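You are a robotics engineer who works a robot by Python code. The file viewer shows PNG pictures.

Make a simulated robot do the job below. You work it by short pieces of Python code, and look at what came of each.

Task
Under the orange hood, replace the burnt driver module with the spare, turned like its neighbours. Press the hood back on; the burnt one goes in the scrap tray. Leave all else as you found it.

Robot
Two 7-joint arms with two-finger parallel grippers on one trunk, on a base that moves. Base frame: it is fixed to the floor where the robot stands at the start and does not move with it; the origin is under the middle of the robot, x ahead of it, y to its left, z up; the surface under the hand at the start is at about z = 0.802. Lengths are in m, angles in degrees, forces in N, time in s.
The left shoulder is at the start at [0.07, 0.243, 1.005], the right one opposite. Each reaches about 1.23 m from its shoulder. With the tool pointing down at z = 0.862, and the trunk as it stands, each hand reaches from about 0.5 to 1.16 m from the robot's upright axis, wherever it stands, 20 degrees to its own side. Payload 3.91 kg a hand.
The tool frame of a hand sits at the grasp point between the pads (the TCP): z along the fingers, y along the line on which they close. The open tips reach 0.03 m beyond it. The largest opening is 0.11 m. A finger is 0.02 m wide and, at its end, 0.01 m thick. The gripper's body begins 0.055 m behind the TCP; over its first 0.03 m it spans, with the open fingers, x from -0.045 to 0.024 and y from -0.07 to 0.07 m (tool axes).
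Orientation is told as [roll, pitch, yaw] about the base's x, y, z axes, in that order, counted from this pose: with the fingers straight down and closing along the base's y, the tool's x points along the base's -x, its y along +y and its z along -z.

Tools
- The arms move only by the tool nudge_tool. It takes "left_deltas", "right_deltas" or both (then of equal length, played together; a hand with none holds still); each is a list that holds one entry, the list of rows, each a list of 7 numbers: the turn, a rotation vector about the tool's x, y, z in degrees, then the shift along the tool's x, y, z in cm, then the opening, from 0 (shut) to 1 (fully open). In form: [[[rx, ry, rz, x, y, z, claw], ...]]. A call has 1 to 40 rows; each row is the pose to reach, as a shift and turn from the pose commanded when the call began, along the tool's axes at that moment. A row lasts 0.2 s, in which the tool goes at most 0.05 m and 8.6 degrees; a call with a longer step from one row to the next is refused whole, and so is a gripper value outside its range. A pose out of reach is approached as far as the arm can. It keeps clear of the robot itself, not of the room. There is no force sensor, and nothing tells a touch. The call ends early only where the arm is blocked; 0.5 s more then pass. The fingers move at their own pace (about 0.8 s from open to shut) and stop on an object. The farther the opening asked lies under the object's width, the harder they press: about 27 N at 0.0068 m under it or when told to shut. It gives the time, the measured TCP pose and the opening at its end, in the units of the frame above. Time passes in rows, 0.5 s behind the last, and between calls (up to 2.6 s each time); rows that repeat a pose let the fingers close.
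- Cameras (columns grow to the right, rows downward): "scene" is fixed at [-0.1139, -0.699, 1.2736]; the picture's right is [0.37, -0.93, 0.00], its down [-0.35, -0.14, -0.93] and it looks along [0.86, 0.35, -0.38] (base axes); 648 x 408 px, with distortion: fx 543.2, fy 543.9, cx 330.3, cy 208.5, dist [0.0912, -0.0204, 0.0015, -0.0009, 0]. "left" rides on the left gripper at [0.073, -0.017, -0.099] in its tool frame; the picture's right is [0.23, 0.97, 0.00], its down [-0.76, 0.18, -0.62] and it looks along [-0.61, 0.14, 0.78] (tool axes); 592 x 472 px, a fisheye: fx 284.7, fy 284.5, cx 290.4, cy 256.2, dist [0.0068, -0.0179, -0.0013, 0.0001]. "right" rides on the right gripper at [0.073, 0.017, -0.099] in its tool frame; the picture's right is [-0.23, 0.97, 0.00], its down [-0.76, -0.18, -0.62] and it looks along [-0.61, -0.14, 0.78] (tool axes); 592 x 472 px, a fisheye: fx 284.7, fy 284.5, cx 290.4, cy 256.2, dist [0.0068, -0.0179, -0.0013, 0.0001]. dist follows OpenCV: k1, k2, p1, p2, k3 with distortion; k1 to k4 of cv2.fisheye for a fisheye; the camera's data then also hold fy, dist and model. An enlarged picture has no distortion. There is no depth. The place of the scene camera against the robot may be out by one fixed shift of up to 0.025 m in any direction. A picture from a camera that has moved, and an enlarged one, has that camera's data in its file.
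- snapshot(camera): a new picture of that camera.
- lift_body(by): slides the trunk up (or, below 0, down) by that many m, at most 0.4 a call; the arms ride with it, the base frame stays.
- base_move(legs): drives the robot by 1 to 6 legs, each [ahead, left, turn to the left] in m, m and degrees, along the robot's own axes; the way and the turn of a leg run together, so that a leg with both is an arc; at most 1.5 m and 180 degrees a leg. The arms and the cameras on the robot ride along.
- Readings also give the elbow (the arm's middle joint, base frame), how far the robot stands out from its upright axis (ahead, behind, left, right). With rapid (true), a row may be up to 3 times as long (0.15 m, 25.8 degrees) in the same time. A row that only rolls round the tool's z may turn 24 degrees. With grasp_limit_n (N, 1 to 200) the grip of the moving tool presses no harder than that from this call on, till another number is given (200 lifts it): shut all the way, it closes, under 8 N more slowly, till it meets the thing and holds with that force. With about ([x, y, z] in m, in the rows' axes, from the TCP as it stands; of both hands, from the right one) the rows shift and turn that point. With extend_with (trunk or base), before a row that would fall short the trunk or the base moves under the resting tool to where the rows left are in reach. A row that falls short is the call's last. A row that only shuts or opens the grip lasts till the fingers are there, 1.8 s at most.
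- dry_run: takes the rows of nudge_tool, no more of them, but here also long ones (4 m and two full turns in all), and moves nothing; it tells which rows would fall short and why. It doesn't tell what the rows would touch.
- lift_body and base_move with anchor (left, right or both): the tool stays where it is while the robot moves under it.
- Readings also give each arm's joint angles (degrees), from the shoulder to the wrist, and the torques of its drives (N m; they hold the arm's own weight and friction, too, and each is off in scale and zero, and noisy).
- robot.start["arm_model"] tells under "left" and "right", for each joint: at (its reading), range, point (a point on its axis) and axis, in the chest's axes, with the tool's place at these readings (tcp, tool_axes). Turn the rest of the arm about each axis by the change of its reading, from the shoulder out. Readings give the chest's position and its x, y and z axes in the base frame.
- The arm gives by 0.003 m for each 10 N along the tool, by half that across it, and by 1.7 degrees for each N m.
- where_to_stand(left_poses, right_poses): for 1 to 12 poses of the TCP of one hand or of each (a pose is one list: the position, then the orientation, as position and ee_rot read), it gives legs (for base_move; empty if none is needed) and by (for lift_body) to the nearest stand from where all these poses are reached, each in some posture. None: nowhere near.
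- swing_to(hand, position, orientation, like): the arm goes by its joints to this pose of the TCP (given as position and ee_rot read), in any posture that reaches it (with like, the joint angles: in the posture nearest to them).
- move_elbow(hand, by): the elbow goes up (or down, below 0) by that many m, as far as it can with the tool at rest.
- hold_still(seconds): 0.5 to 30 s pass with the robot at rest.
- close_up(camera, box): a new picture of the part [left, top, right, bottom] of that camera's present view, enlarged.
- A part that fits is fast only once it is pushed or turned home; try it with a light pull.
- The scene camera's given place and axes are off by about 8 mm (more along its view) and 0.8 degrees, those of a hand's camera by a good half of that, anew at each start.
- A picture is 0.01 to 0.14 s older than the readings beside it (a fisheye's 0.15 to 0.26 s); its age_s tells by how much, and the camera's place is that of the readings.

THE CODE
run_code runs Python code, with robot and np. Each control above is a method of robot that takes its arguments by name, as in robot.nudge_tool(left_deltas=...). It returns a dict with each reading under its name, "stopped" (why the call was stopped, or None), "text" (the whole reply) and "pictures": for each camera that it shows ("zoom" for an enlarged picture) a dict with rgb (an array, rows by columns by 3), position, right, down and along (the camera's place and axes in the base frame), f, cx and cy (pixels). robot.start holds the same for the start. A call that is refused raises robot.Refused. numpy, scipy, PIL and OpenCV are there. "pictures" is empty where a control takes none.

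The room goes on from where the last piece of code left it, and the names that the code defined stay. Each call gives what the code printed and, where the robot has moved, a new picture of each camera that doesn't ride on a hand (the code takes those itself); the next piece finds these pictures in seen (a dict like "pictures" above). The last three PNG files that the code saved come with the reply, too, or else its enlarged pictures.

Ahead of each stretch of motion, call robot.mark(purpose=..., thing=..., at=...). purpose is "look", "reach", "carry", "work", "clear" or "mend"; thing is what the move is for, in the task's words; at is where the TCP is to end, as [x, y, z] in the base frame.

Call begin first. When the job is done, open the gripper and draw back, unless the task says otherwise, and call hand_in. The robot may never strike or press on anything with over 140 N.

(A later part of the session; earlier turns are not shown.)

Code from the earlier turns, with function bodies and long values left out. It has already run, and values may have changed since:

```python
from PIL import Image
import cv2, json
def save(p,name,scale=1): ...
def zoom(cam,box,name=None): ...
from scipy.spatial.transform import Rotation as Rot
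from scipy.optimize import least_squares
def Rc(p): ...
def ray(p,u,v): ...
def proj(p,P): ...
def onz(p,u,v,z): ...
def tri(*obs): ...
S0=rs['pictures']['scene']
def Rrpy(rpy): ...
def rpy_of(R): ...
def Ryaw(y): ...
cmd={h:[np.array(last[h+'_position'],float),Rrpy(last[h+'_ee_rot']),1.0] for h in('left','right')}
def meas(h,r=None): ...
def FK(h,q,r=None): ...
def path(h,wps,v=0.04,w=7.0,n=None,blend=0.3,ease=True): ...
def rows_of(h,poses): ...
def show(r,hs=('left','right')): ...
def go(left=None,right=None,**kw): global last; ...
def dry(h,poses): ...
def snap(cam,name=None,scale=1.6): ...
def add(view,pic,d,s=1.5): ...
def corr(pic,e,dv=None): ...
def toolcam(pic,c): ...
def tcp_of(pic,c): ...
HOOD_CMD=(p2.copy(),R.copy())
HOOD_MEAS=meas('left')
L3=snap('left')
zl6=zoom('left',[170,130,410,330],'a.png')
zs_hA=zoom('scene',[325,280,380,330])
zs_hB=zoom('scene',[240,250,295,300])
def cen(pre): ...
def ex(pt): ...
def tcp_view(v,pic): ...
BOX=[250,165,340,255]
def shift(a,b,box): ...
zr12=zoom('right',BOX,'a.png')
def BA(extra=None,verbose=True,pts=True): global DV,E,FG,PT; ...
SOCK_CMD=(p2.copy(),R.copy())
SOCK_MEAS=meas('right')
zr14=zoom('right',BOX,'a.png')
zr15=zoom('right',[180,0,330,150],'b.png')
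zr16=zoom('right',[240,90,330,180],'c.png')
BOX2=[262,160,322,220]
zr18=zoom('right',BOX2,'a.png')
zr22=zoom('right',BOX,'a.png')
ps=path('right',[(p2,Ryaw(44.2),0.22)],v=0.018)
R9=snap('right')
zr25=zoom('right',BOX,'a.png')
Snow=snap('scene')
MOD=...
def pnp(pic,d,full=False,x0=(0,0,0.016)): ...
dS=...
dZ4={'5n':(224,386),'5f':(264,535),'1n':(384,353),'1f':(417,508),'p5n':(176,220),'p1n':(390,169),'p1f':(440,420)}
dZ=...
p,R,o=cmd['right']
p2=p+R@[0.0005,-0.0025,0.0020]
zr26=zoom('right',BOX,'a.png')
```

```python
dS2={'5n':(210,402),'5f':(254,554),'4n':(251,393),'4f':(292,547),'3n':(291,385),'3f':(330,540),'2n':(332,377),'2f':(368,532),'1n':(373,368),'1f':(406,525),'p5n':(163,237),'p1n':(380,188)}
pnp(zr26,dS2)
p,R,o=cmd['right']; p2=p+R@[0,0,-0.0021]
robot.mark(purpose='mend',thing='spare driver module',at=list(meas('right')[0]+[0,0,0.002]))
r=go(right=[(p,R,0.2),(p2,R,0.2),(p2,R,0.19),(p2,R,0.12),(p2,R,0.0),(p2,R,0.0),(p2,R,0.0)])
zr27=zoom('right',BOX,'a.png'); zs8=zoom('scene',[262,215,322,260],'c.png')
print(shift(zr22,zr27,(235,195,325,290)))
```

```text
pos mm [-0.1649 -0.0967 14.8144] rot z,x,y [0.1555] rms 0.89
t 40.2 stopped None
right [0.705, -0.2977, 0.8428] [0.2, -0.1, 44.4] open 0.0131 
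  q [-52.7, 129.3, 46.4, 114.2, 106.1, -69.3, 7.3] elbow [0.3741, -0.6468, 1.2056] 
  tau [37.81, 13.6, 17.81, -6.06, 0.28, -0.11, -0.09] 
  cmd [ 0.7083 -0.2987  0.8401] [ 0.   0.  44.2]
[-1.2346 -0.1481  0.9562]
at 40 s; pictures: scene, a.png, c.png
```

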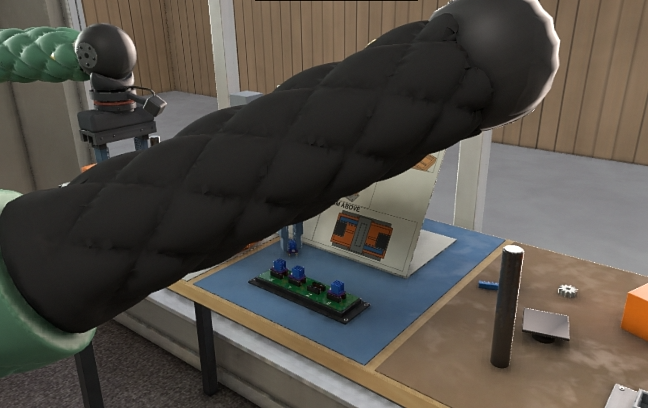

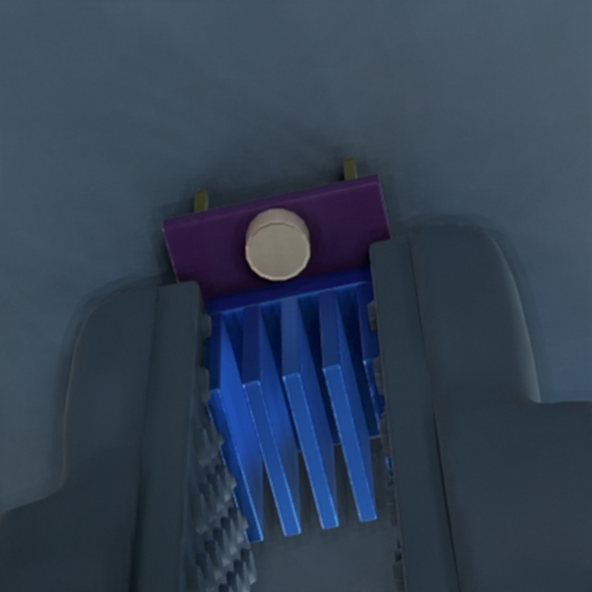

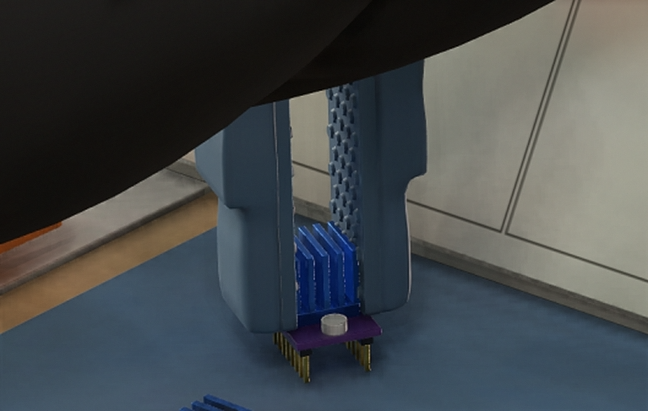

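```python
p,R,o=cmd['right']; pS,RS=SOCK_CMD
ps=path('right',[(p+[-0.002,0,0.05],R,0),([0.64,-0.36,0.925],Ryaw(-30),0),(pS+[0,0,0.055],RS,0),(pS+[0,0,0.016],RS,0)],v=0.022,w=7.6)
print(len(ps)); r=dry('right',ps)
if 'every row' in r['text']:
    robot.mark(purpose='carry',thing='spare driver module',at=list(SOCK_MEAS[0]))
    r=go(right=ps+ps[-1:]*2)
    zr28=zoom('right',BOX2,'a.png'); save(zr18,'b.png'); zs9=zoom('scene',[290,255,350,305],'c.png')
```

```text
26
every row is in reach
t 45.9 stopped None
right [0.5765, -0.4045, 0.8746] [-0.2, 0.0, -106.6] open 0.0131 
  q [-25.0, 117.6, 21.4, 127.6, 106.4, -70.3, 152.4] elbow [0.2143, -0.7159, 1.2284] 
  tau [24.67, 27.22, 16.53, -6.3, 0.31, -0.07, -0.05] 
  cmd [ 0.5799 -0.4047  0.8712] [   0.     0.  -106.6]
at 46 s; pictures: scene, a.png, b.png, c.png
```

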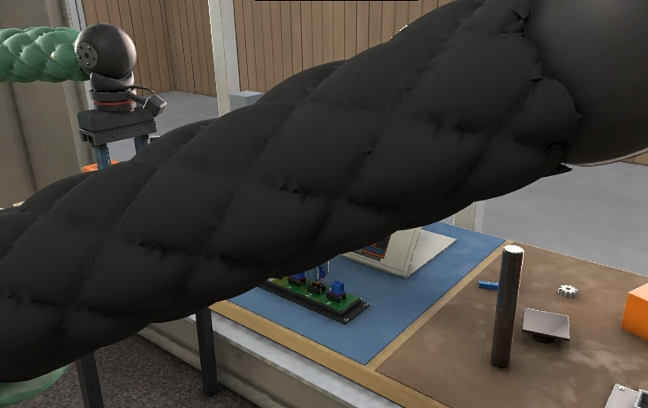

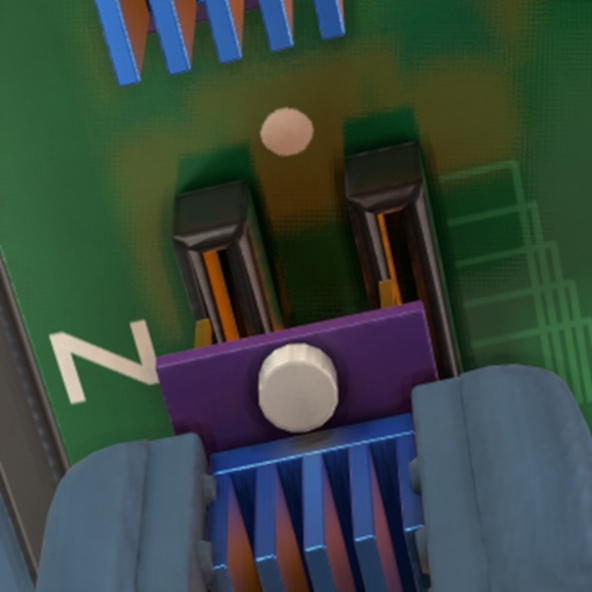

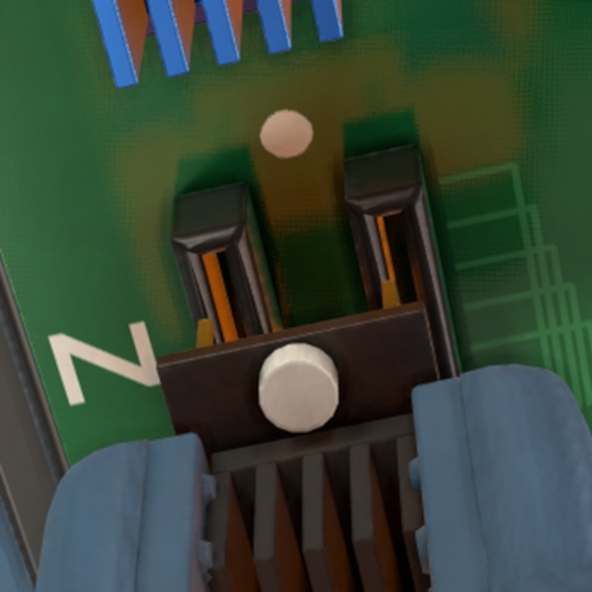

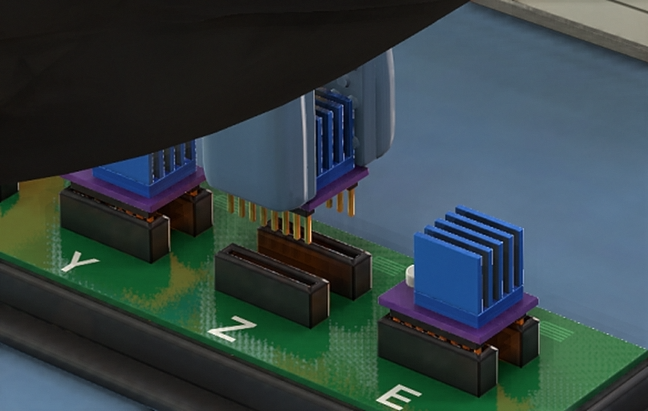

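```python
def blob(pic,u,v,r):
    a=pic['rgb'].astype(float)[...,0]; yy,xx=np.mgrid[:a.shape[0],:a.shape[1]]
    for i in range(3):
        d=np.hypot(xx-u,yy-v); inn=np.median(a[d<r*0.5]); out=np.median(a[(d>r*1.3)&(d<r*1.6)])
        m=(a>(inn+out)/2+0.15*(inn-out))&(d<r*1.35); n_,lab=cv2.connectedComponents(m.astype(np.uint8)); m=lab==lab[int(round(v)),int(round(u))]
        u,v=xx[m].mean(),yy[m].mean()
    return u,v
zr29=zoom('right',[180,0,330,150],'a.png'); zr30=zoom('right',[240,90,330,180],'b.png')
print(blob(zr14,264,108,22),blob(zr16,223,154,23),blob(zr15,373,491,9),blob(zr28,287,131,25))
print(shift(zr15,zr29,(110,85,160,140)),shift(zr15,zr29,(290,225,340,300)))
```

```text
(np.float64(263.8060471976401), np.float64(108.09808259587021)) (np.float64(222.77906976744185), np.float64(154.33231334149326)) (np.float64(372.8685258964143), np.float64(490.48207171314743)) (np.float64(286.30916030534354), np.float64(131.14885496183206))
[28.6939 23.3548  0.7632] [12.5638  7.2977  0.8754]
at 46 s; pictures: a.png, b.png
```

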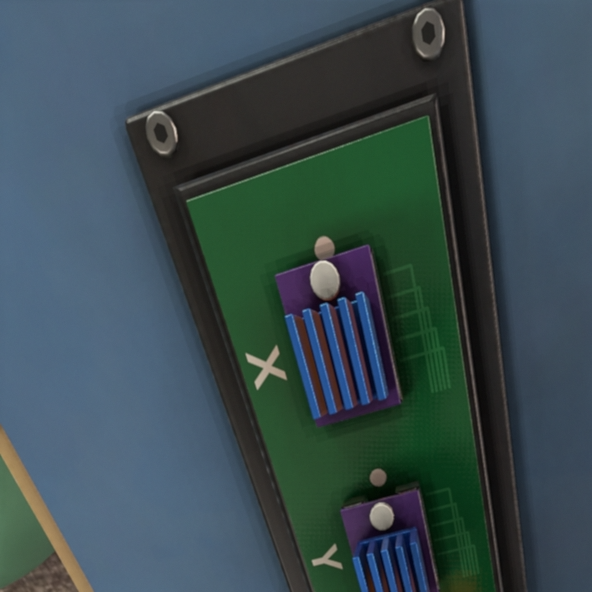

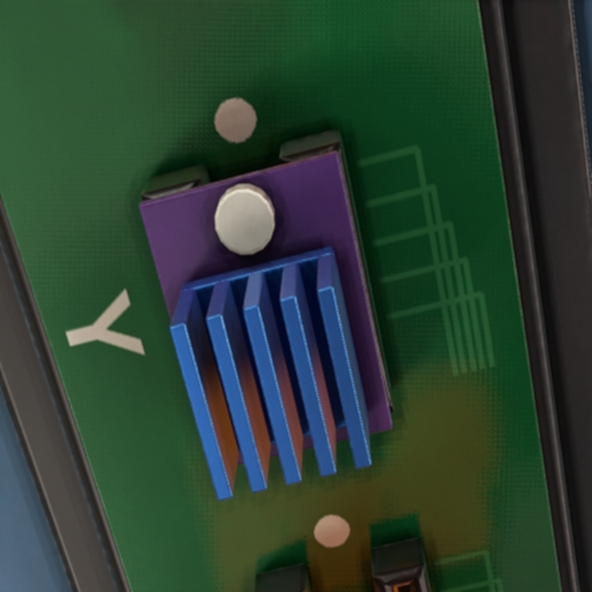

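```python
def toolpose(ob,p0,R0_):
    def f(x):
        R=Rot.from_rotvec(x[3:]).as_matrix()@R0_; p=p0+x[:3]
        return np.concatenate([(proj(toolcam(pic,'right'),R.T@(PT[k]-p))[0]-uv)/s for pic,k,uv,s in ob]+[x[3:]/np.radians(0.15)])
    s=least_squares(f,np.zeros(6),x_scale=1e-3); R=Rot.from_rotvec(s.x[3:]).as_matrix()@R0_; print(p0+s.x[:3],rpy_of(R),s.fun[:-3].round(1)); return p0+s.x[:3],R
oA=[(zr14,'Zdot',blob(zr14,264,108,22),1),(zr16,'Ydot',blob(zr16,223,154,23),1),(zr15,'sfl',(132,111.5),1),(zr15,'sbl',(429,2.5),1.5),(zr15,'gfl',(160,186),1),(zr15,'gbl',(428,92),1),(zr15,'Xdot',(313,239),1)]
oB=[(zr28,'Zdot',blob(zr28,287,131,25),1.5),(zr30,'Ydot',blob(zr30,235,120,21),1),(zr29,'sfl',(161,133),1),(zr29,'sbl',(428.5,33),1.5),(zr29,'gfl',(187,200),1),(zr29,'gbl',(428,117),1),(zr29,'Xdot',(324,246.5),1)]
pA,RA=toolpose(oA,*SOCK_MEAS); pB,RB=toolpose(oB,*meas('right'))
tipA=pA+RA@[0,0,0.042]; tipB=pB+RB@[0,0,0.042]; print((tipA-tipB)*1000, RB.T@(tipA-tipB)*1000)
```

```text
[ 0.5771 -0.4039  0.8591] [  -0.3308   -0.1043 -106.509 ] [-0.2  0.1 -0.6  0.   0.2  0.   0.4 -1.3  0.9  0.8  0.3  0.4 -0.1 -0.7]
[ 0.5763 -0.4042  0.8737] [  -0.1941   -0.0745 -106.6464] [ 0.2  0.5 -0.5 -0.4  0.2 -0.2  0.2  0.8  0.2  0.4  0.  -0.5  0.1 -0.2]
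[  0.7418   0.3458 -14.5406] [ 0.5627  0.6609 14.5377]
at 46 s; pictures: none, as the robot has not moved
```

```python
p,R,o=cmd['right']; p2=p+[0.0007,0.0003,-0.0075]
r=go(right=[(p+[0.0007,0.0003,-0.003],R,0),(p+[0.0007,0.0003,-0.006],R,0),(p2,R,0),(p2,R,0),(p2,R,0)])
zr31=zoom('right',BOX2,'a.png'); zs10=zoom('scene',[298,268,340,298],'c.png'); zr32=zoom('right',[180,0,330,150]); zr33=zoom('right',[240,90,330,180])
def trk(a,b,uv,h=22):
    s=shift(a,b,(int(max(0,uv[0]-h)),int(max(0,uv[1]-h)),int(uv[0]+h),int(uv[1]+h))); return np.array(uv)+s[:2]
def board_obs(zA,zB,zC):
    p,R=meas('right'); o=[]
    for pic,k,r_ in((zA,'Zdot',25),(zC,'Ydot',22)):
        uv=proj(toolcam(pic,'right'),R.T@(PT[k]-p))[0]; o.append((pic,k,blob(pic,*uv,r_),1.2))
    for k,uv in(('sfl',(161,133)),('gfl',(187,200)),('gbl',(428,117)),('Xdot',(324,246.5))): o.append((zB,k,trk(zr29,zB,uv),1))
    return o
pC,RC=toolpose(board_obs(zr31,zr32,zr33),*meas('right')); tipC=pC+RC@[0,0,0.042]; print((tipA-tipC)*1000, RC.T@(tipA-tipC)*1000)
```

```text
t 47.0 stopped None
right [0.5778, -0.4036, 0.8656] [-0.2, 0.0, -106.6] open 0.0131 
  q [-25.9, 117.8, 21.2, 127.6, 105.8, -69.5, 152.6] elbow [0.2159, -0.7131, 1.2276] 
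  tau [24.85, 27.11, 16.07, -6.06, 0.3, -0.1, -0.06] 
  cmd [ 0.5806 -0.4044  0.8637] [   0.     0.  -106.6]
[ 0.5772 -0.4038  0.866 ] [  -0.1796   -0.0798 -106.6246] [ 0.   0.4 -0.6 -0.3 -0.1  0.3  1.   0.2 -0.3 -0.1  0.4 -0.7]
[-0.2488 -0.0689 -6.8983] [-0.1276 -0.1971  6.8991]
at 47 s; pictures: scene, a.png, c.png
```

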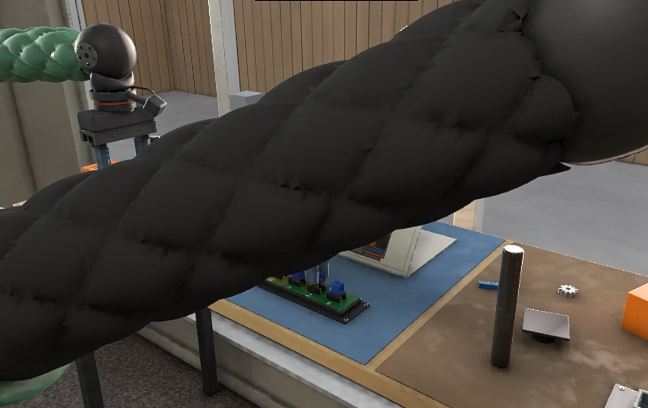

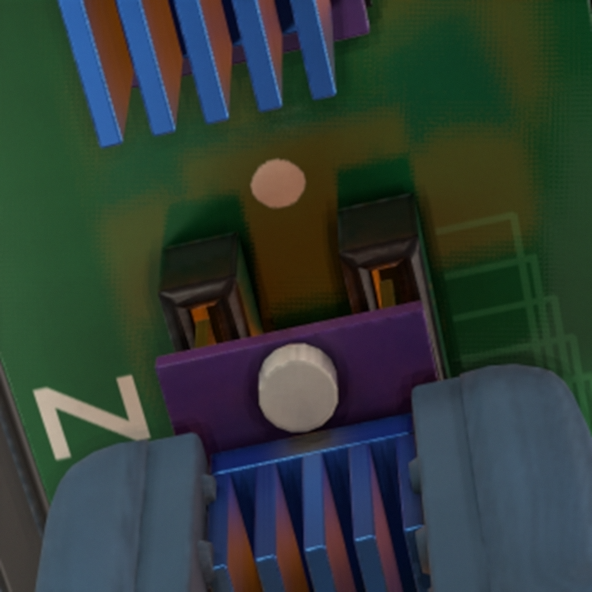

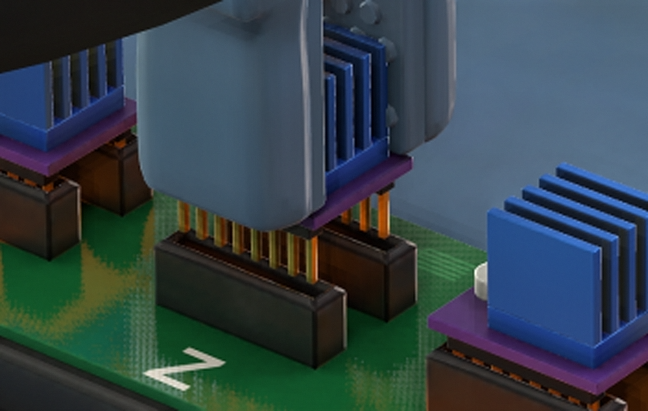

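```python
p,R,o=cmd['right']; p=p+[-0.0001,0,0]
robot.mark(purpose='work',thing='spare driver module',at=list(SOCK_MEAS[0]))
r=go(right=[(p+[0,0,-dz/1000],R,0) for dz in(1.5,3,5,7,9,11,11,11)])
zr31=zoom('right',BOX,'a.png'); zs11=zoom('scene',[298,268,352,304],'c.png'); zr32=zoom('right',[180,0,330,150]); zr33=zoom('right',[240,90,330,180])
pC,RC=toolpose(board_obs(zr31,zr32,zr33),*meas('right')); tipC=pC+RC@[0,0,0.042]; print((tipA-tipC)*1000)
print('pot in hand',shift(zr14,zr31,(235,195,325,290)),'dot',shift(zr14,zr31,(230,75,300,140)))
```

```text
t 48.7 stopped None
right [0.5771, -0.4029, 0.8588] [-0.2, 0.1, -106.6] open 0.0131 
  q [-26.5, 117.8, 21.0, 127.6, 105.2, -68.7, 152.8] elbow [0.2184, -0.714, 1.2245] 
  tau [20.72, 24.95, 12.27, -4.26, 0.07, -0.03, 0.04] 
  cmd [ 0.5805 -0.4044  0.8527] [   0.     0.  -106.6]
[ 0.5773 -0.4037  0.8587] [  -0.1881   -0.034  -106.5845] [-0.1  0.6 -0.5 -0.5 -0.2  1.3  0.3 -0.  -0.  -0.1  1.  -1.4]
[-0.2912 -0.1605  0.4792]
pot in hand [-1.1588 -0.2309  0.9891] dot [-2.4092  4.7913  0.9952]
at 49 s; pictures: scene, a.png, c.png
```

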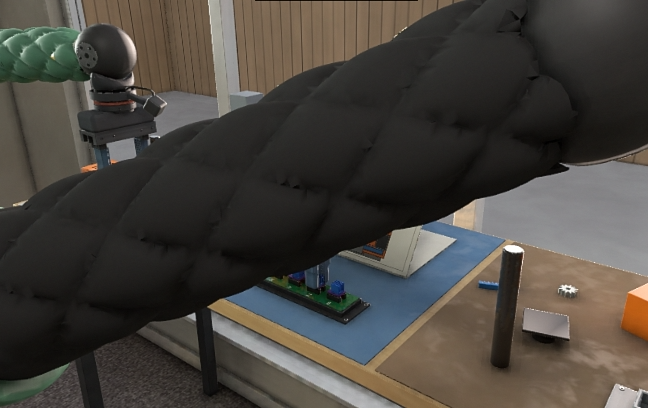

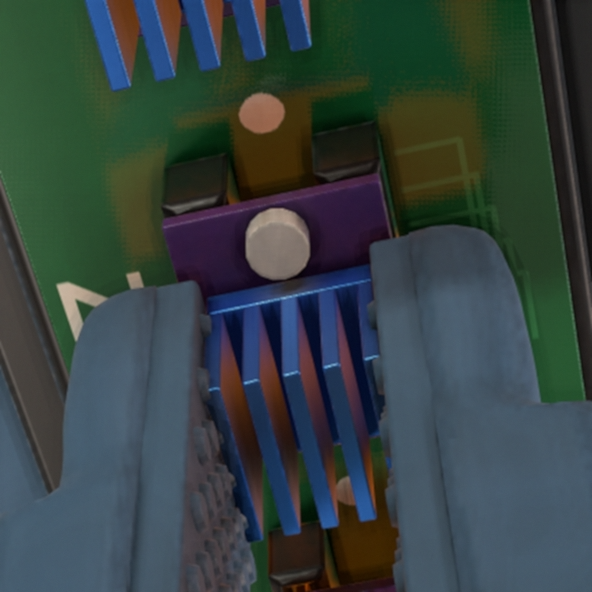

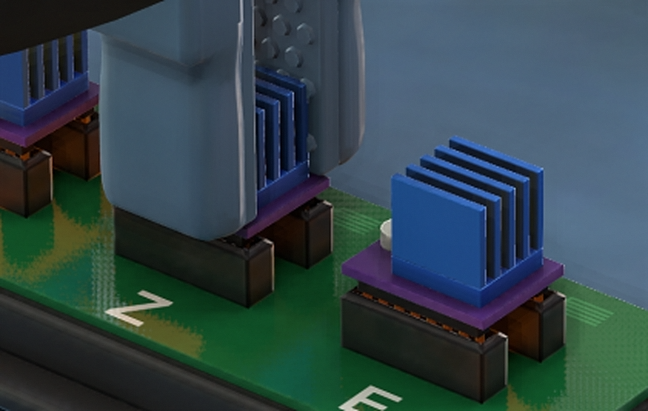

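```python
p,R,o=cmd['right']; p2=np.array([p[0],p[1],0.8579])
r=go(right=[(p+[0,0,0.003],R,0),(p2,R,0),(p2,R,0),(p2,R,0)])
zr34=zoom('right',BOX,'a.png'); zs12=zoom('scene',[298,268,352,304],'c.png'); zr32=zoom('right',[180,0,330,150]); zr33=zoom('right',[240,90,330,180])
pC,RC=toolpose(board_obs(zr34,zr32,zr33),*meas('right')); tipC=pC+RC@[0,0,0.042]; print((tipA-tipC)*1000)
print('pot in hand',shift(zr14,zr34,(235,195,325,290)),'dot',shift(zr14,zr34,(230,75,300,140)),'scene',shift(zs11,zs12,(260,140,335,205)))
```

```text
t 49.6 stopped None
right [0.5771, -0.4029, 0.8589] [-0.2, 0.1, -106.6] open 0.0131 
  q [-26.3, 117.8, 20.9, 127.7, 105.3, -68.8, 152.8] elbow [0.2157, -0.7141, 1.2242] 
  tau [26.67, 27.54, 17.26, -5.97, 0.1, -0.36, 0.02] 
  cmd [ 0.5805 -0.4044  0.8579] [   0.     0.  -106.6]
[ 0.5773 -0.4037  0.8587] [  -0.1968   -0.0031 -106.5805] [-0.1  0.5 -0.4 -0.4 -0.2  0.9  0.1  0.2 -0.1  0.   1.  -1.3]
[-0.2774 -0.1725  0.4344]
pot in hand [-1.0667 -0.1791  0.9916] dot [-2.2176  4.7785  0.9963] scene [ 0.0704 -0.01    0.9566]
at 50 s; pictures: scene, a.png, c.png
```

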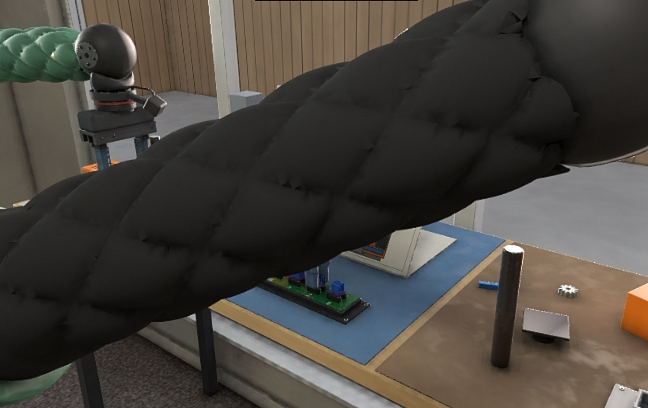

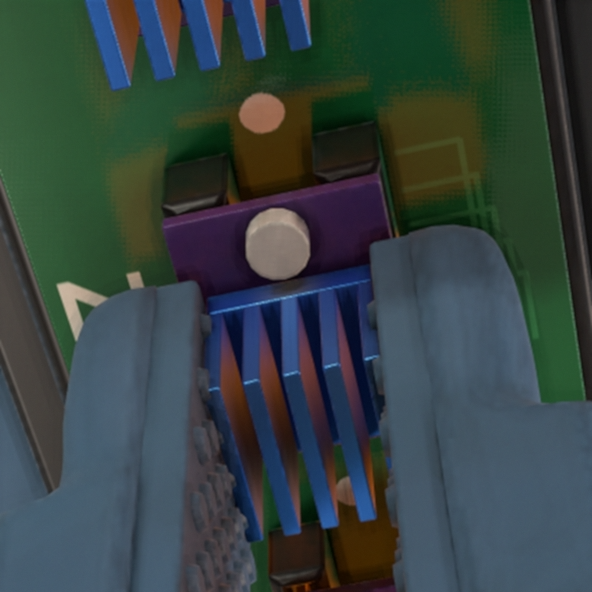

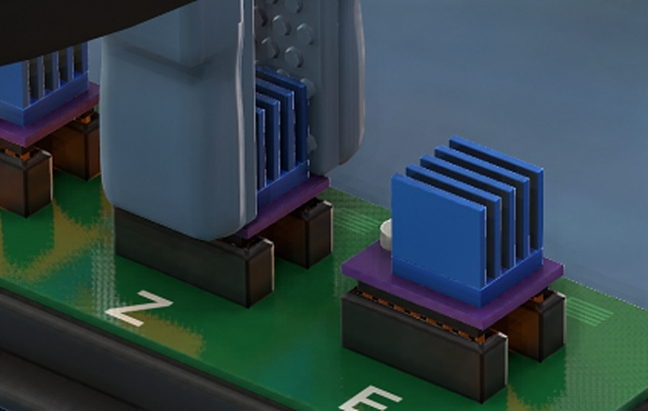

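```python
p,R,o=cmd['right']; p=p-[0,0,0.001]
old=cmd['right']; cmd['right']=[p,R,0.25]
ps=path('right',[(p+[0,0,0.06],R,0.28),([0.57,-0.52,1.02],Ryaw(-65),0.6),([0.53,-0.68,1.035],Ryaw(0),1.0)],v=0.04)
cmd['right']=old
ps=[(p,R,0.2),(p,R,0.25)]+ps+ps[-1:]
r=dry('right',ps)
if 'every row' in r['text']:
    robot.mark(purpose='clear',thing='spare driver module',at=[0.53,-0.68,1.035])
    r=go(right=ps)
    R10=snap('right','r.png'); zr35=zoom('right',[440,95,570,205],'a.png'); zs13=zoom('scene',[255,252,363,322],'b.png')
```

```text
every row is in reach
t 56.4 stopped None
right [0.5278, -0.6786, 1.0367] [-0.2, 0.1, 0.2] open 0.109 
  q [-35.6, 87.1, 63.2, 109.6, 97.0, -116.5, 18.7] elbow [0.0906, -0.7849, 1.007] 
  tau [15.11, 31.7, 16.75, -2.56, 0.03, 0.12, -0.01] 
  cmd [ 0.53  -0.68   1.035] [0. 0. 0.]
at 56 s; pictures: scene, r.png, a.png, b.png
```

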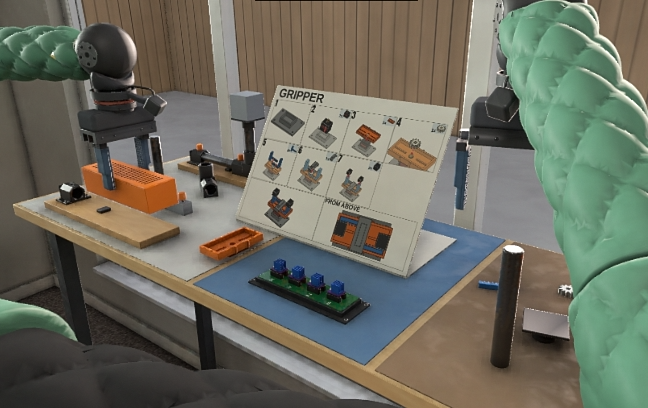

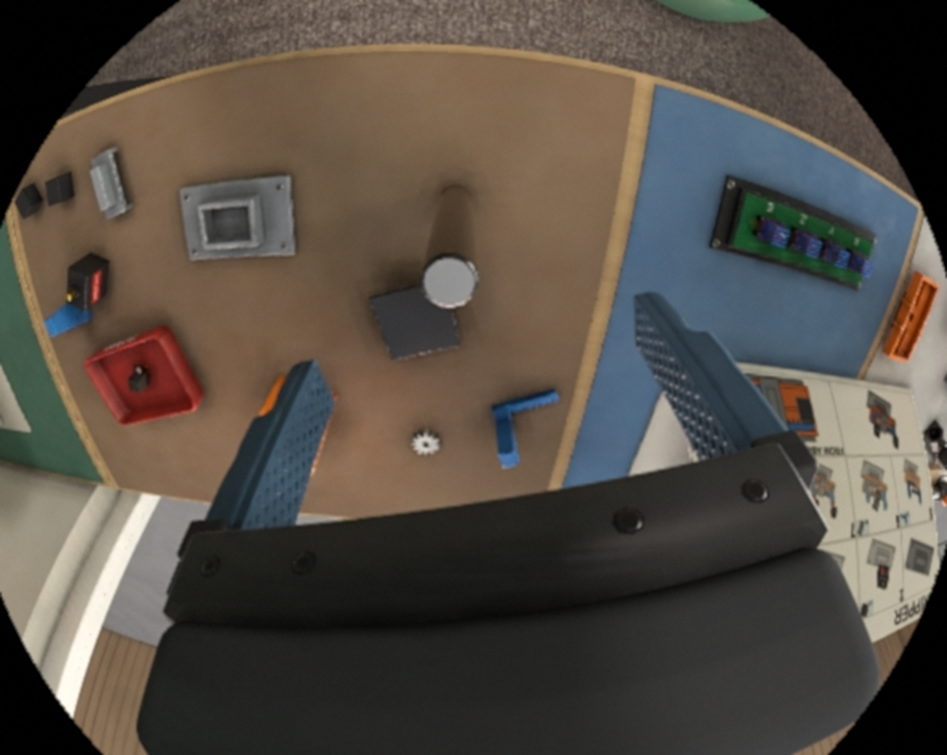

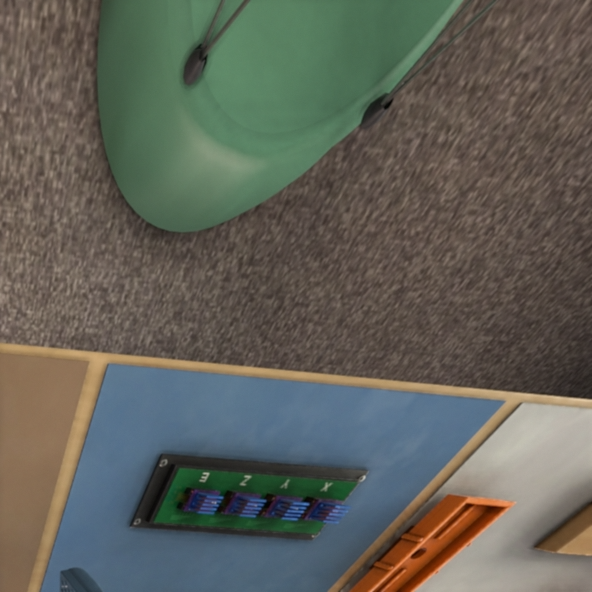

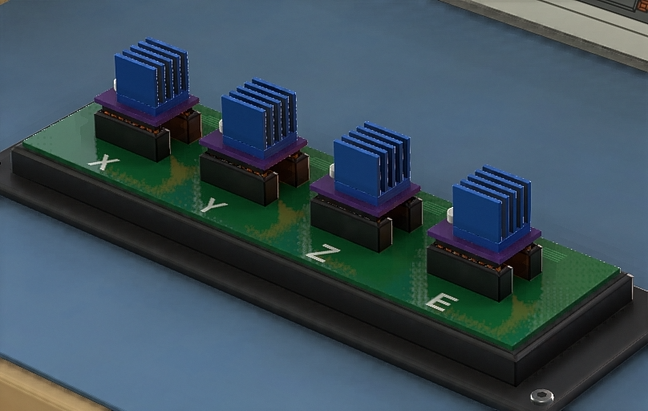

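```python
L4=snap('left'); zl9=zoom('left',[170,130,410,330]); zl10=zoom('left',[220,0,450,170],'b.png')
Image.fromarray(np.hstack([L3['rgb'],L4['rgb']])).save('a.png')
def slots(pic,minA=300):
    a=pic['rgb'].astype(float); R_=a[...,0]; bg=cv2.morphologyEx(R_,cv2.MORPH_CLOSE,np.ones((41,41) if minA>100 else (17,17)))
    m=((R_<0.62*bg)&(bg>110)).astype(np.uint8); n_,lab,st,ce=cv2.connectedComponentsWithStats(m); out=[]
    for i in range(1,n_):
        x,y,w,h,A=st[i]
        if A<minA or w<2*h or x==0 or y==0 or y+h>=a.shape[0]-1: continue
        yy,xx=np.nonzero(lab==i); out.append((ce[i][1],np.c_[xx,yy]))
    return [o[1] for o in sorted(out,key=lambda o:o[0])]
def slotgeo(pic,z,minA=300):
    q=toolcam(pic,'left'); res=[]
    for px in slots(pic,minA):
        hull=cv2.convexHull(px.astype(np.int32))[:,0]; P=np.array([onz(q,u,v,z)[:2] for u,v in hull]); (cx,cy),(w,h),ang=cv2.minAreaRect((P*1000).astype(np.float32))
        if w>h: w,h,ang=h,w,ang-90
        res.append((cx,cy,w,h,(ang+90)%180-90))
    return np.array(res)
print(slotgeo(zl6,-0.005)); print(slotgeo(zl9,0.012)); print(slotgeo(L3,-0.005,60)[:3]); print(slotgeo(L4,0.012,60)[:3]); print(slotgeo(zl10,0.012))
```

```text
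[[ 45.531    0.1854   3.1065  36.848    0.1491]
 [ 37.3392   0.157    3.1172  36.866    0.1355]
 [ 29.134    0.1412   3.134   36.8784   0.1542]
 [ 20.9212   0.1336   3.1441  36.896    0.179 ]
 [ 12.7121   0.1183   3.1562  36.91     0.1535]
 [  4.4964   0.0965   3.1721  36.9191   0.1824]
 [ -3.7271   0.079    3.2147  36.9598   0.1877]
 [-11.9509   0.0771   3.2436  37.0006   0.1932]
 [-20.1936   0.0438   3.2578  36.9442   0.2482]]
[[ 44.9394   0.4285   3.1012  36.7754  -0.3073]
 [ 36.7254   0.3967   3.1325  36.757   -0.4524]
 [ 28.5161   0.3918   3.1418  36.7847  -0.5937]
 [ 20.29     0.3706   3.1533  36.7945  -0.7313]
 [ 12.0893   0.3373   3.1621  36.8102  -0.86  ]
 [  3.873    0.3226   3.1804  36.7588  -1.0642]
 [ -4.3472   0.3044   3.1973  36.7985  -1.1562]
 [-12.5745   0.3076   3.185   36.8324  -1.3271]
 [-20.7985   0.2867   3.2199  36.7891  -1.4974]
 [-29.033    0.2876   3.2304  36.8069  -1.5919]
 [-37.2658   0.2876   3.2379  36.7996  -1.7489]
 [-45.4987   0.2571   3.2512  36.825   -1.8412]]
[[78.3649  0.0892  3.0084 36.7277  0.0926]
 [70.2174  0.0833  2.9726 36.7058  0.0184]
 [62.0069  0.045   3.0496 36.7002  0.0782]]
[[ 77.3182 -58.4415   1.6512  12.6105   2.8248]
 [ 77.0505 -43.2423   1.6604  12.7428  -1.3192]
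 [ 77.8744   0.2657   2.9831  36.6386   0.1101]]
[[ 98.1348 -20.8979   1.2844  25.1121  -0.1772]
 [ 77.7267   0.4573   3.0975  36.705    0.3154]
 [ 69.5355   0.4306   3.0843  36.709    0.1795]
 [ 61.335    0.4215   3.0884  36.7225   0.0202]
 [ 53.141    0.3951   3.1042  36.7199  -0.1236]
 [ 44.9334   0.406    3.1053  36.7596  -0.3066]
 [ 36.7231   0.3878   3.1152  36.7296  -0.4239]]
at 56 s; pictures: b.png, a.png
```

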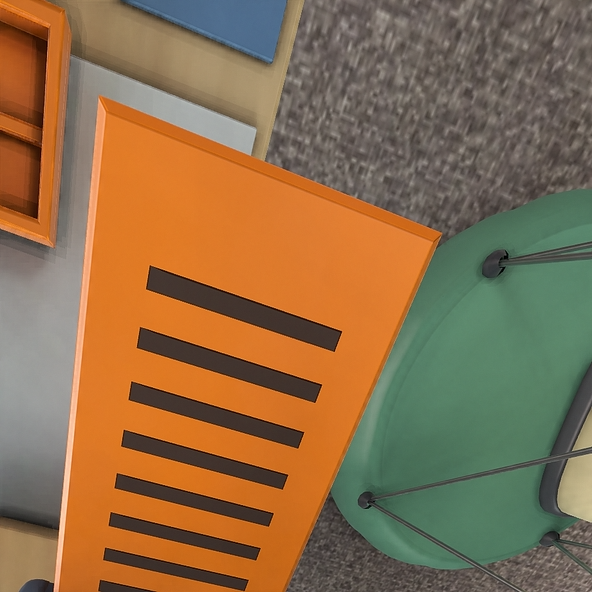

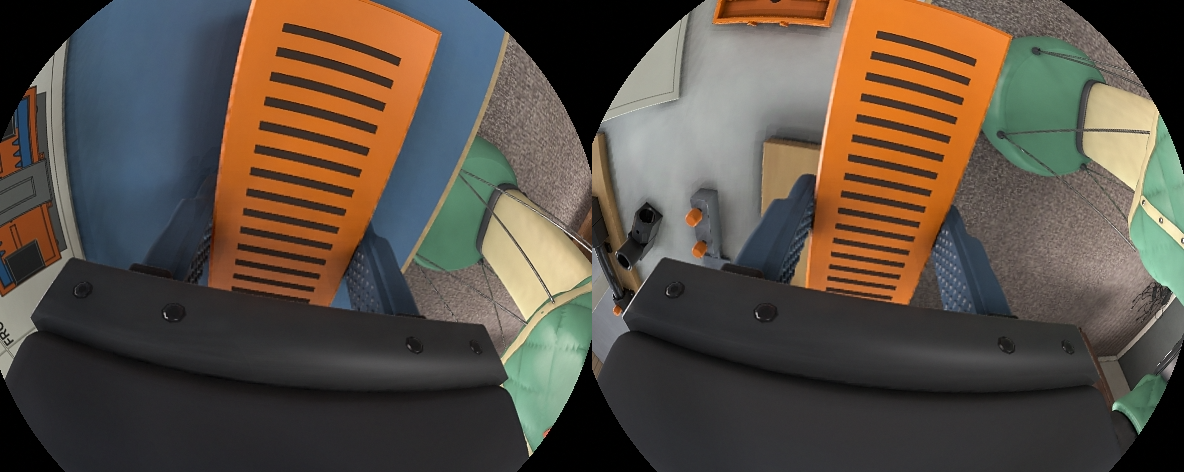

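```python
def slotends(pic,z,x_first,minA=300):
    q=toolcam(pic,'left'); out=[]
    for px in slots(pic,minA):
        if q.get('model')=='fisheye': P=np.array([onz(q,u,v,z) for u,v in px])
        else:
            D=np.c_[(px[:,0]-q['cx'])/q['f'],(px[:,1]-q['cy'])/q['f'],np.ones(len(px))]@Rc(q).T; P=q['position']+D*((z-q['position'][2])/D[:,2])[:,None]
        d=np.linalg.norm(P-q['position'],axis=1); w=d**3 if q.get('model')=='fisheye' else ((P-q['position'])@q['along'])**3
        c=np.average(P,0,w); Cv=np.cov((P-c).T,aweights=w,bias=True); ev,V=np.linalg.eigh(Cv); ax=V[:,-1]*np.sign(V[1,-1]); hl=np.sqrt(3*ev[-1])
        if abs(2*hl-0.037)>0.003 or abs(c[1])>0.005: continue
        i=int(round((x_first-c[0])/0.00821))
        for s in(-1,1): out.append((q,i,s,proj(q,c+s*hl*ax)[0],q['f']))
    return out
A_=slotends(zl6,-0.005,0.0784)+slotends(L3,-0.005,0.0784,60)[:8]; B_=slotends(zl9,0.012,0.0778)+slotends(zl10,0.012,0.0778)
def hoodfit(O,x0):
    def f(x):
        R=Rot.from_rotvec(x[3:6]).as_matrix()
        return np.concatenate([(proj(q,R@[(9.5-i)*0.00821,s*x[6]/2,0]+x[:3])[0]-uv)*(1 if f_>400 else 1.5) for q,i,s,uv,f_ in O])
    s=least_squares(f,np.r_[x0,0,0,0,0.0368],x_scale=1e-3,loss='soft_l1'); print(s.x[:3]*1000,np.degrees(s.x[3:6]),s.x[6]*1000,np.sqrt(np.mean(s.fun**2))); return s.x
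hA=hoodfit(A_,[0,0,-0.005]); hB=hoodfit(B_,[0,0,0.012])
print(HOOD_CMD[0],HOOD_MEAS[0],rpy_of(HOOD_MEAS[1]))
```

```text
[ 0.3681  0.0959 -4.991 ] [-0.2331 -0.2103  0.0295] 36.89339280261422 0.2496240534921022
[-0.2454  0.4202 12.0011] [ 1.9122 -0.1179  0.097 ] 36.95641409002684 0.07986750679900724
[ 0.583  -0.3814  0.844 ] [ 0.5844 -0.3803  0.8443] [ 0.1 -0.1 73.6]
at 56 s; pictures: none, as the robot has not moved
```

```python
def T(p,R): M=np.eye(4);M[:3,:3]=R;M[:3,3]=p;return M
Th=lambda h:T(h[:3],Rot.from_rotvec(h[3:6]).as_matrix())
Tn=T(*HOOD_CMD)@Th(hA)@np.linalg.inv(Th(hB)); pH,RH=Tn[:3,3].copy(),Tn[:3,:3].copy(); print(pH,rpy_of(RH))
ps=path('left',[(pH+[0.002,0.03,0.085],RH,0.4),(pH+[0,0,0.062],RH,0.4),(pH+[0,0,0.014],RH,0.4)],v=0.03,blend=0.2)
print([np.round(x[0]-pH,3) for x in ps[-9:]])
r=dry('left',ps)
if 'every row' in r['text']:
    robot.mark(purpose='carry',thing='orange hood',at=list(pH))
    r=go(left=ps+ps[-1:]*2)
    zsA=zoom('scene',[325,280,380,330],'a.png'); zsB=zoom('scene',[240,250,295,300],'b.png'); zr36=zoom('right',[440,100,560,200],'c.png')
```

```text
[ 0.5836 -0.3822  0.861 ] [ 2.1451 -0.0943 73.4695]
[array([0.007, 0.143, 0.094]), array([0.006, 0.115, 0.092]), array([0.005, 0.087, 0.089]), array([0.003, 0.058, 0.087]), array([0.002, 0.031, 0.082]), array([0.001, 0.008, 0.067]), array([0.   , 0.   , 0.043]), array([0.   , 0.   , 0.021]), array([0.   , 0.   , 0.014])]
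every row is in reach
t 60.4 stopped None
left [0.5843, -0.3821, 0.8742] [1.8, -0.2, 73.7] open 0.0579 
  q [98.1, -8.8, -91.2, 87.0, -80.6, 88.2, -10.7] elbow [0.5935, 0.1212, 1.0863] 
  tau [53.67, 10.49, 21.08, -5.05, 0.1, -0.07, 1.0] 
  cmd [ 0.5836 -0.3822  0.875 ] [ 2.1451 -0.0943 73.4695]
at 60 s; pictures: scene, a.png, b.png, c.png
```

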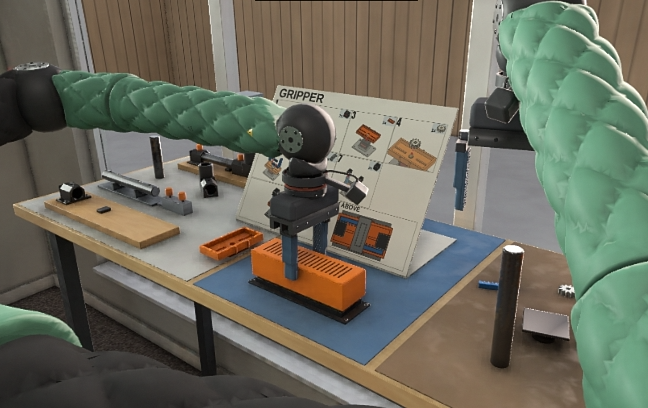

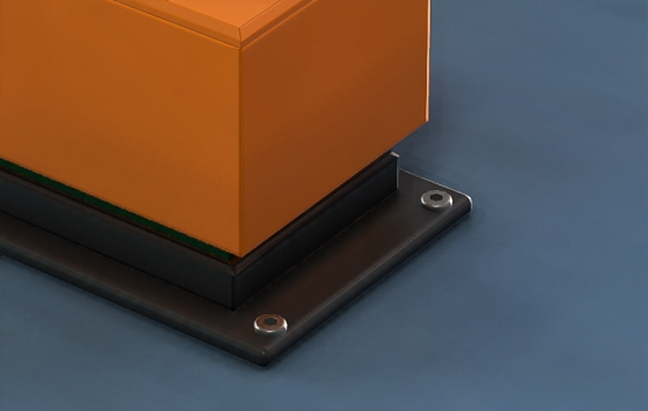

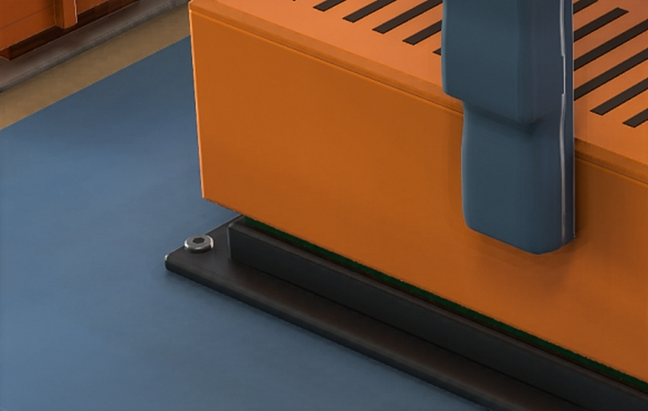

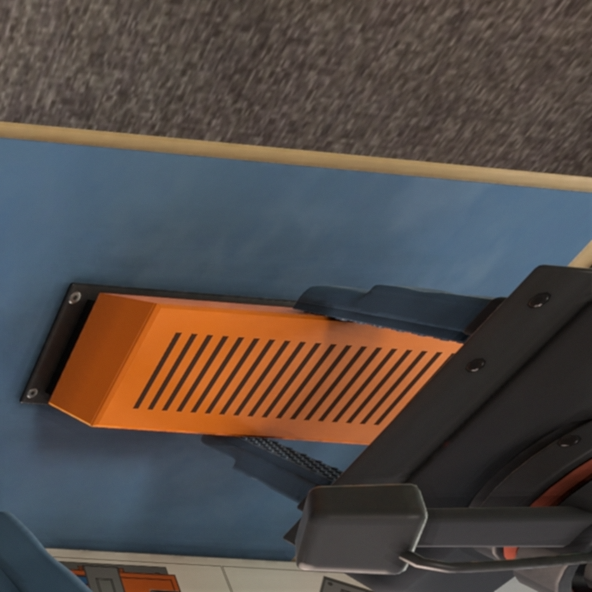

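```python
save(zs_hA,'a.png'); save(zs_hB,'b.png'); zr37=zoom('right',[440,106,490,166],'c.png')
```

```text
at 60 s; pictures: a.png, b.png, c.png
```

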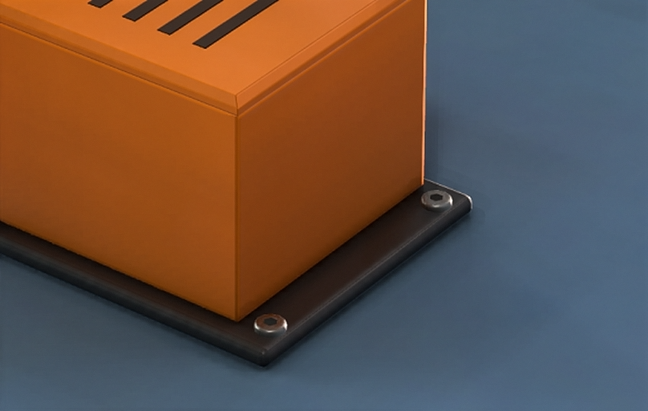

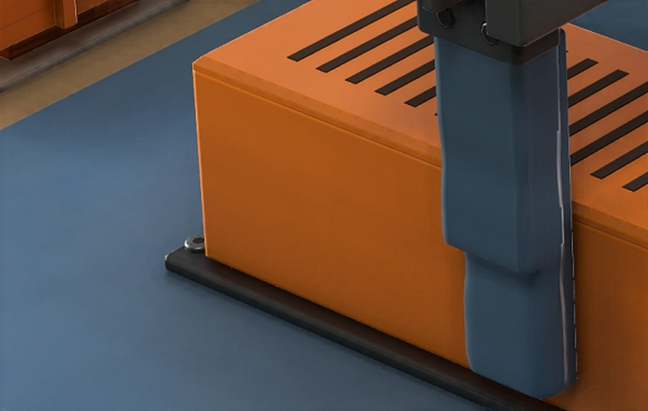

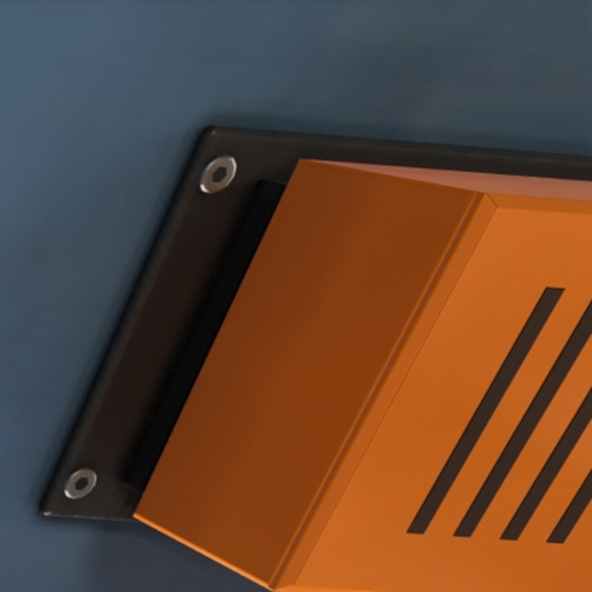

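```python
qA=corr(zsA,E['scene']); qB=corr(zsB,E['scene']); qR=corr(zr37,E['right'])
sf=onz(qA,270,322,PT['sfr'][2]); sb=onz(qA,436,198,PT['sbr'][2]); sl=onz(qB,199,241,PT['sfl'][2]); print(sf,sb,sl)
def f(x): return np.r_[(proj(corr(qR,np.zeros(6),x),np.array([sf,sb]))-[[218,175],[81,483]]).ravel(),x[:3]/0.001,x[3:]/0.003]
x=least_squares(f,np.zeros(6),x_scale=1e-3).x; qR2=corr(qR,np.zeros(6),x); print(x,f(x)[:4])
FR,e1=tri((qA,241,257),(qR2,300,159)); BR,e2=tri((qA,428,121),(qR2,133,516)); print(FR,BR,e1,e2,np.linalg.norm(FR-BR))
U=np.array([np.cos(np.radians(73.4)),np.sin(np.radians(73.4)),0]); V=np.array([U[1],-U[0],0]); print('v off vs screws',((FR+BR)/2-(sf+sb)/2)@V*1000)
for z0 in(0.8035,0.8045,0.8055):
    a0=onz(qA,237,321,z0); b0=onz(qA,424,185,z0); c0=onz(qB,206,255,z0)
    print(z0,'seated v vs screws',(((a0+b0)/2-(sf+sb)/2)@V*1000).round(2),'FR',np.array([U,V,[0,0,1]])@(FR-a0)*1000,'BR',np.array([U,V,[0,0,1]])@(BR-b0)*1000,'FL',np.array([U,V,[0,0,1]])@(onz(qB,203,197,FR[2])-c0)*1000)
zl11=zoom('left',[170,130,410,330]); zl12=zoom('left',[220,0,450,170]); hC=hoodfit(slotends(zl11,0.012,0.0778)+slotends(zl12,0.012,0.0778),[0,0,0.012])
Dm=T(*meas('left'))@Th(hC); D0=T(*HOOD_MEAS)@Th(hA); D=np.linalg.inv(D0)@Dm; print((D@[0,0,0.045,1])[:3]*1000-[0,0,45],Rot.from_matrix(D[:3,:3]).as_rotvec(degrees=True))
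```

```text
[ 0.531  -0.4684  0.8065] [ 0.5807 -0.4831  0.8064] [ 0.5868 -0.2803  0.8064]
[-0.      0.0004  0.0002  0.0015 -0.0003  0.0006] [-0.0481 -0.01    0.131   0.0218]
[ 0.5281 -0.4639  0.8207] [ 0.5836 -0.4804  0.8208] [0.0, 0.0] [0.0, 0.0] 0.05792927074822679
v off vs screws -1.0323211582143637
0.8035 seated v vs screws 3.26 FR [-4.142  -4.3093 17.2338] BR [-3.5735 -4.2679 17.258 ] FL [-5.3869 -4.5967 17.2338]
0.8045 seated v vs screws 1.98 FR [-3.2257 -3.1006 16.2338] BR [-2.6583 -2.9318 16.258 ] FL [-4.059  -3.3885 16.2338]
0.8055 seated v vs screws 0.71 FR [-2.3095 -1.8919 15.2338] BR [-1.743  -1.5958 15.258 ] FL [-2.7311 -2.1803 15.2338]
[-0.2467  0.4013 12.0064] [ 1.9245 -0.1136  0.1105] 36.95597067395713 0.08679284006708365
[  1.0196  -0.0051 -12.9279] [ 0.4571 -0.0018 -0.0182]
at 60 s; pictures: 155_zoom.png, 156_zoom.png
```

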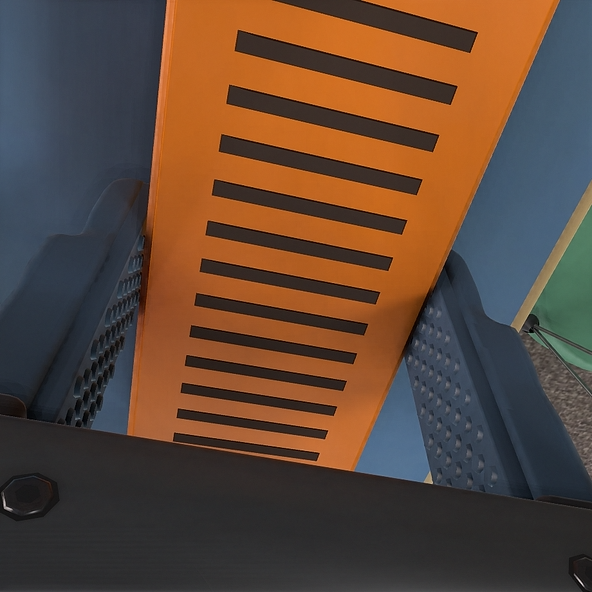

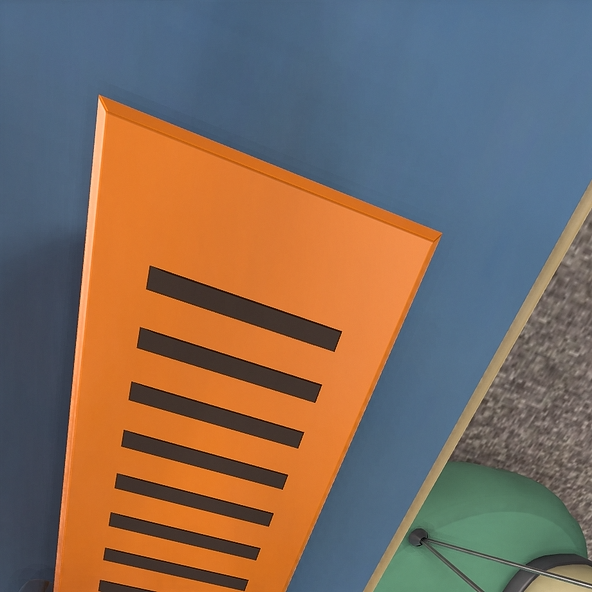

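```python
pH2=pH+0.0010*U+0.0004*V
robot.mark(purpose='work',thing='orange hood',at=list(pH2))
r=go(left=[(pH2+[0,0,dz/1000],RH,0.4) for dz in(12,10,8,6,4,2,0,0,0)])
zsA=zoom('scene',[325,280,380,330],'a.png'); zsB=zoom('scene',[240,250,295,300],'b.png'); zr37=zoom('right',[440,106,490,166],'c.png')
def hoodnow():
    a=zoom('left',[170,130,410,330]); b=zoom('left',[220,0,450,170]); return hoodfit(slotends(a,hC[2],0.0778)+slotends(b,hC[2],0.0778),hC[:3])
hC=hoodnow()
print('right end',shift(zs_hA,zsA,(190,20,300,150)),'left end',shift(zs_hB,zsB,(200,60,380,140)))
```

```text
t 62.3 stopped None
left [0.5857, -0.3805, 0.8629] [2.0, -0.2, 73.6] open 0.0579 
  q [97.4, -8.7, -91.9, 87.1, -81.1, 87.6, -11.0] elbow [0.5962, 0.1221, 1.0794] 
  tau [56.05, 11.42, 21.17, -4.39, 0.0, -0.26, 1.03] 
  cmd [ 0.5843 -0.3814  0.861 ] [ 2.1451 -0.0943 73.4695]
[-0.2561  0.3945 12.0032] [ 1.8726 -0.0589  0.0898] 36.94034984644557 0.07688934426102853
right end [ -0.0587 -10.0552   0.9921] left end [-0.0503 -8.7602  0.9845]
at 62 s; pictures: scene, a.png, b.png, c.png
```

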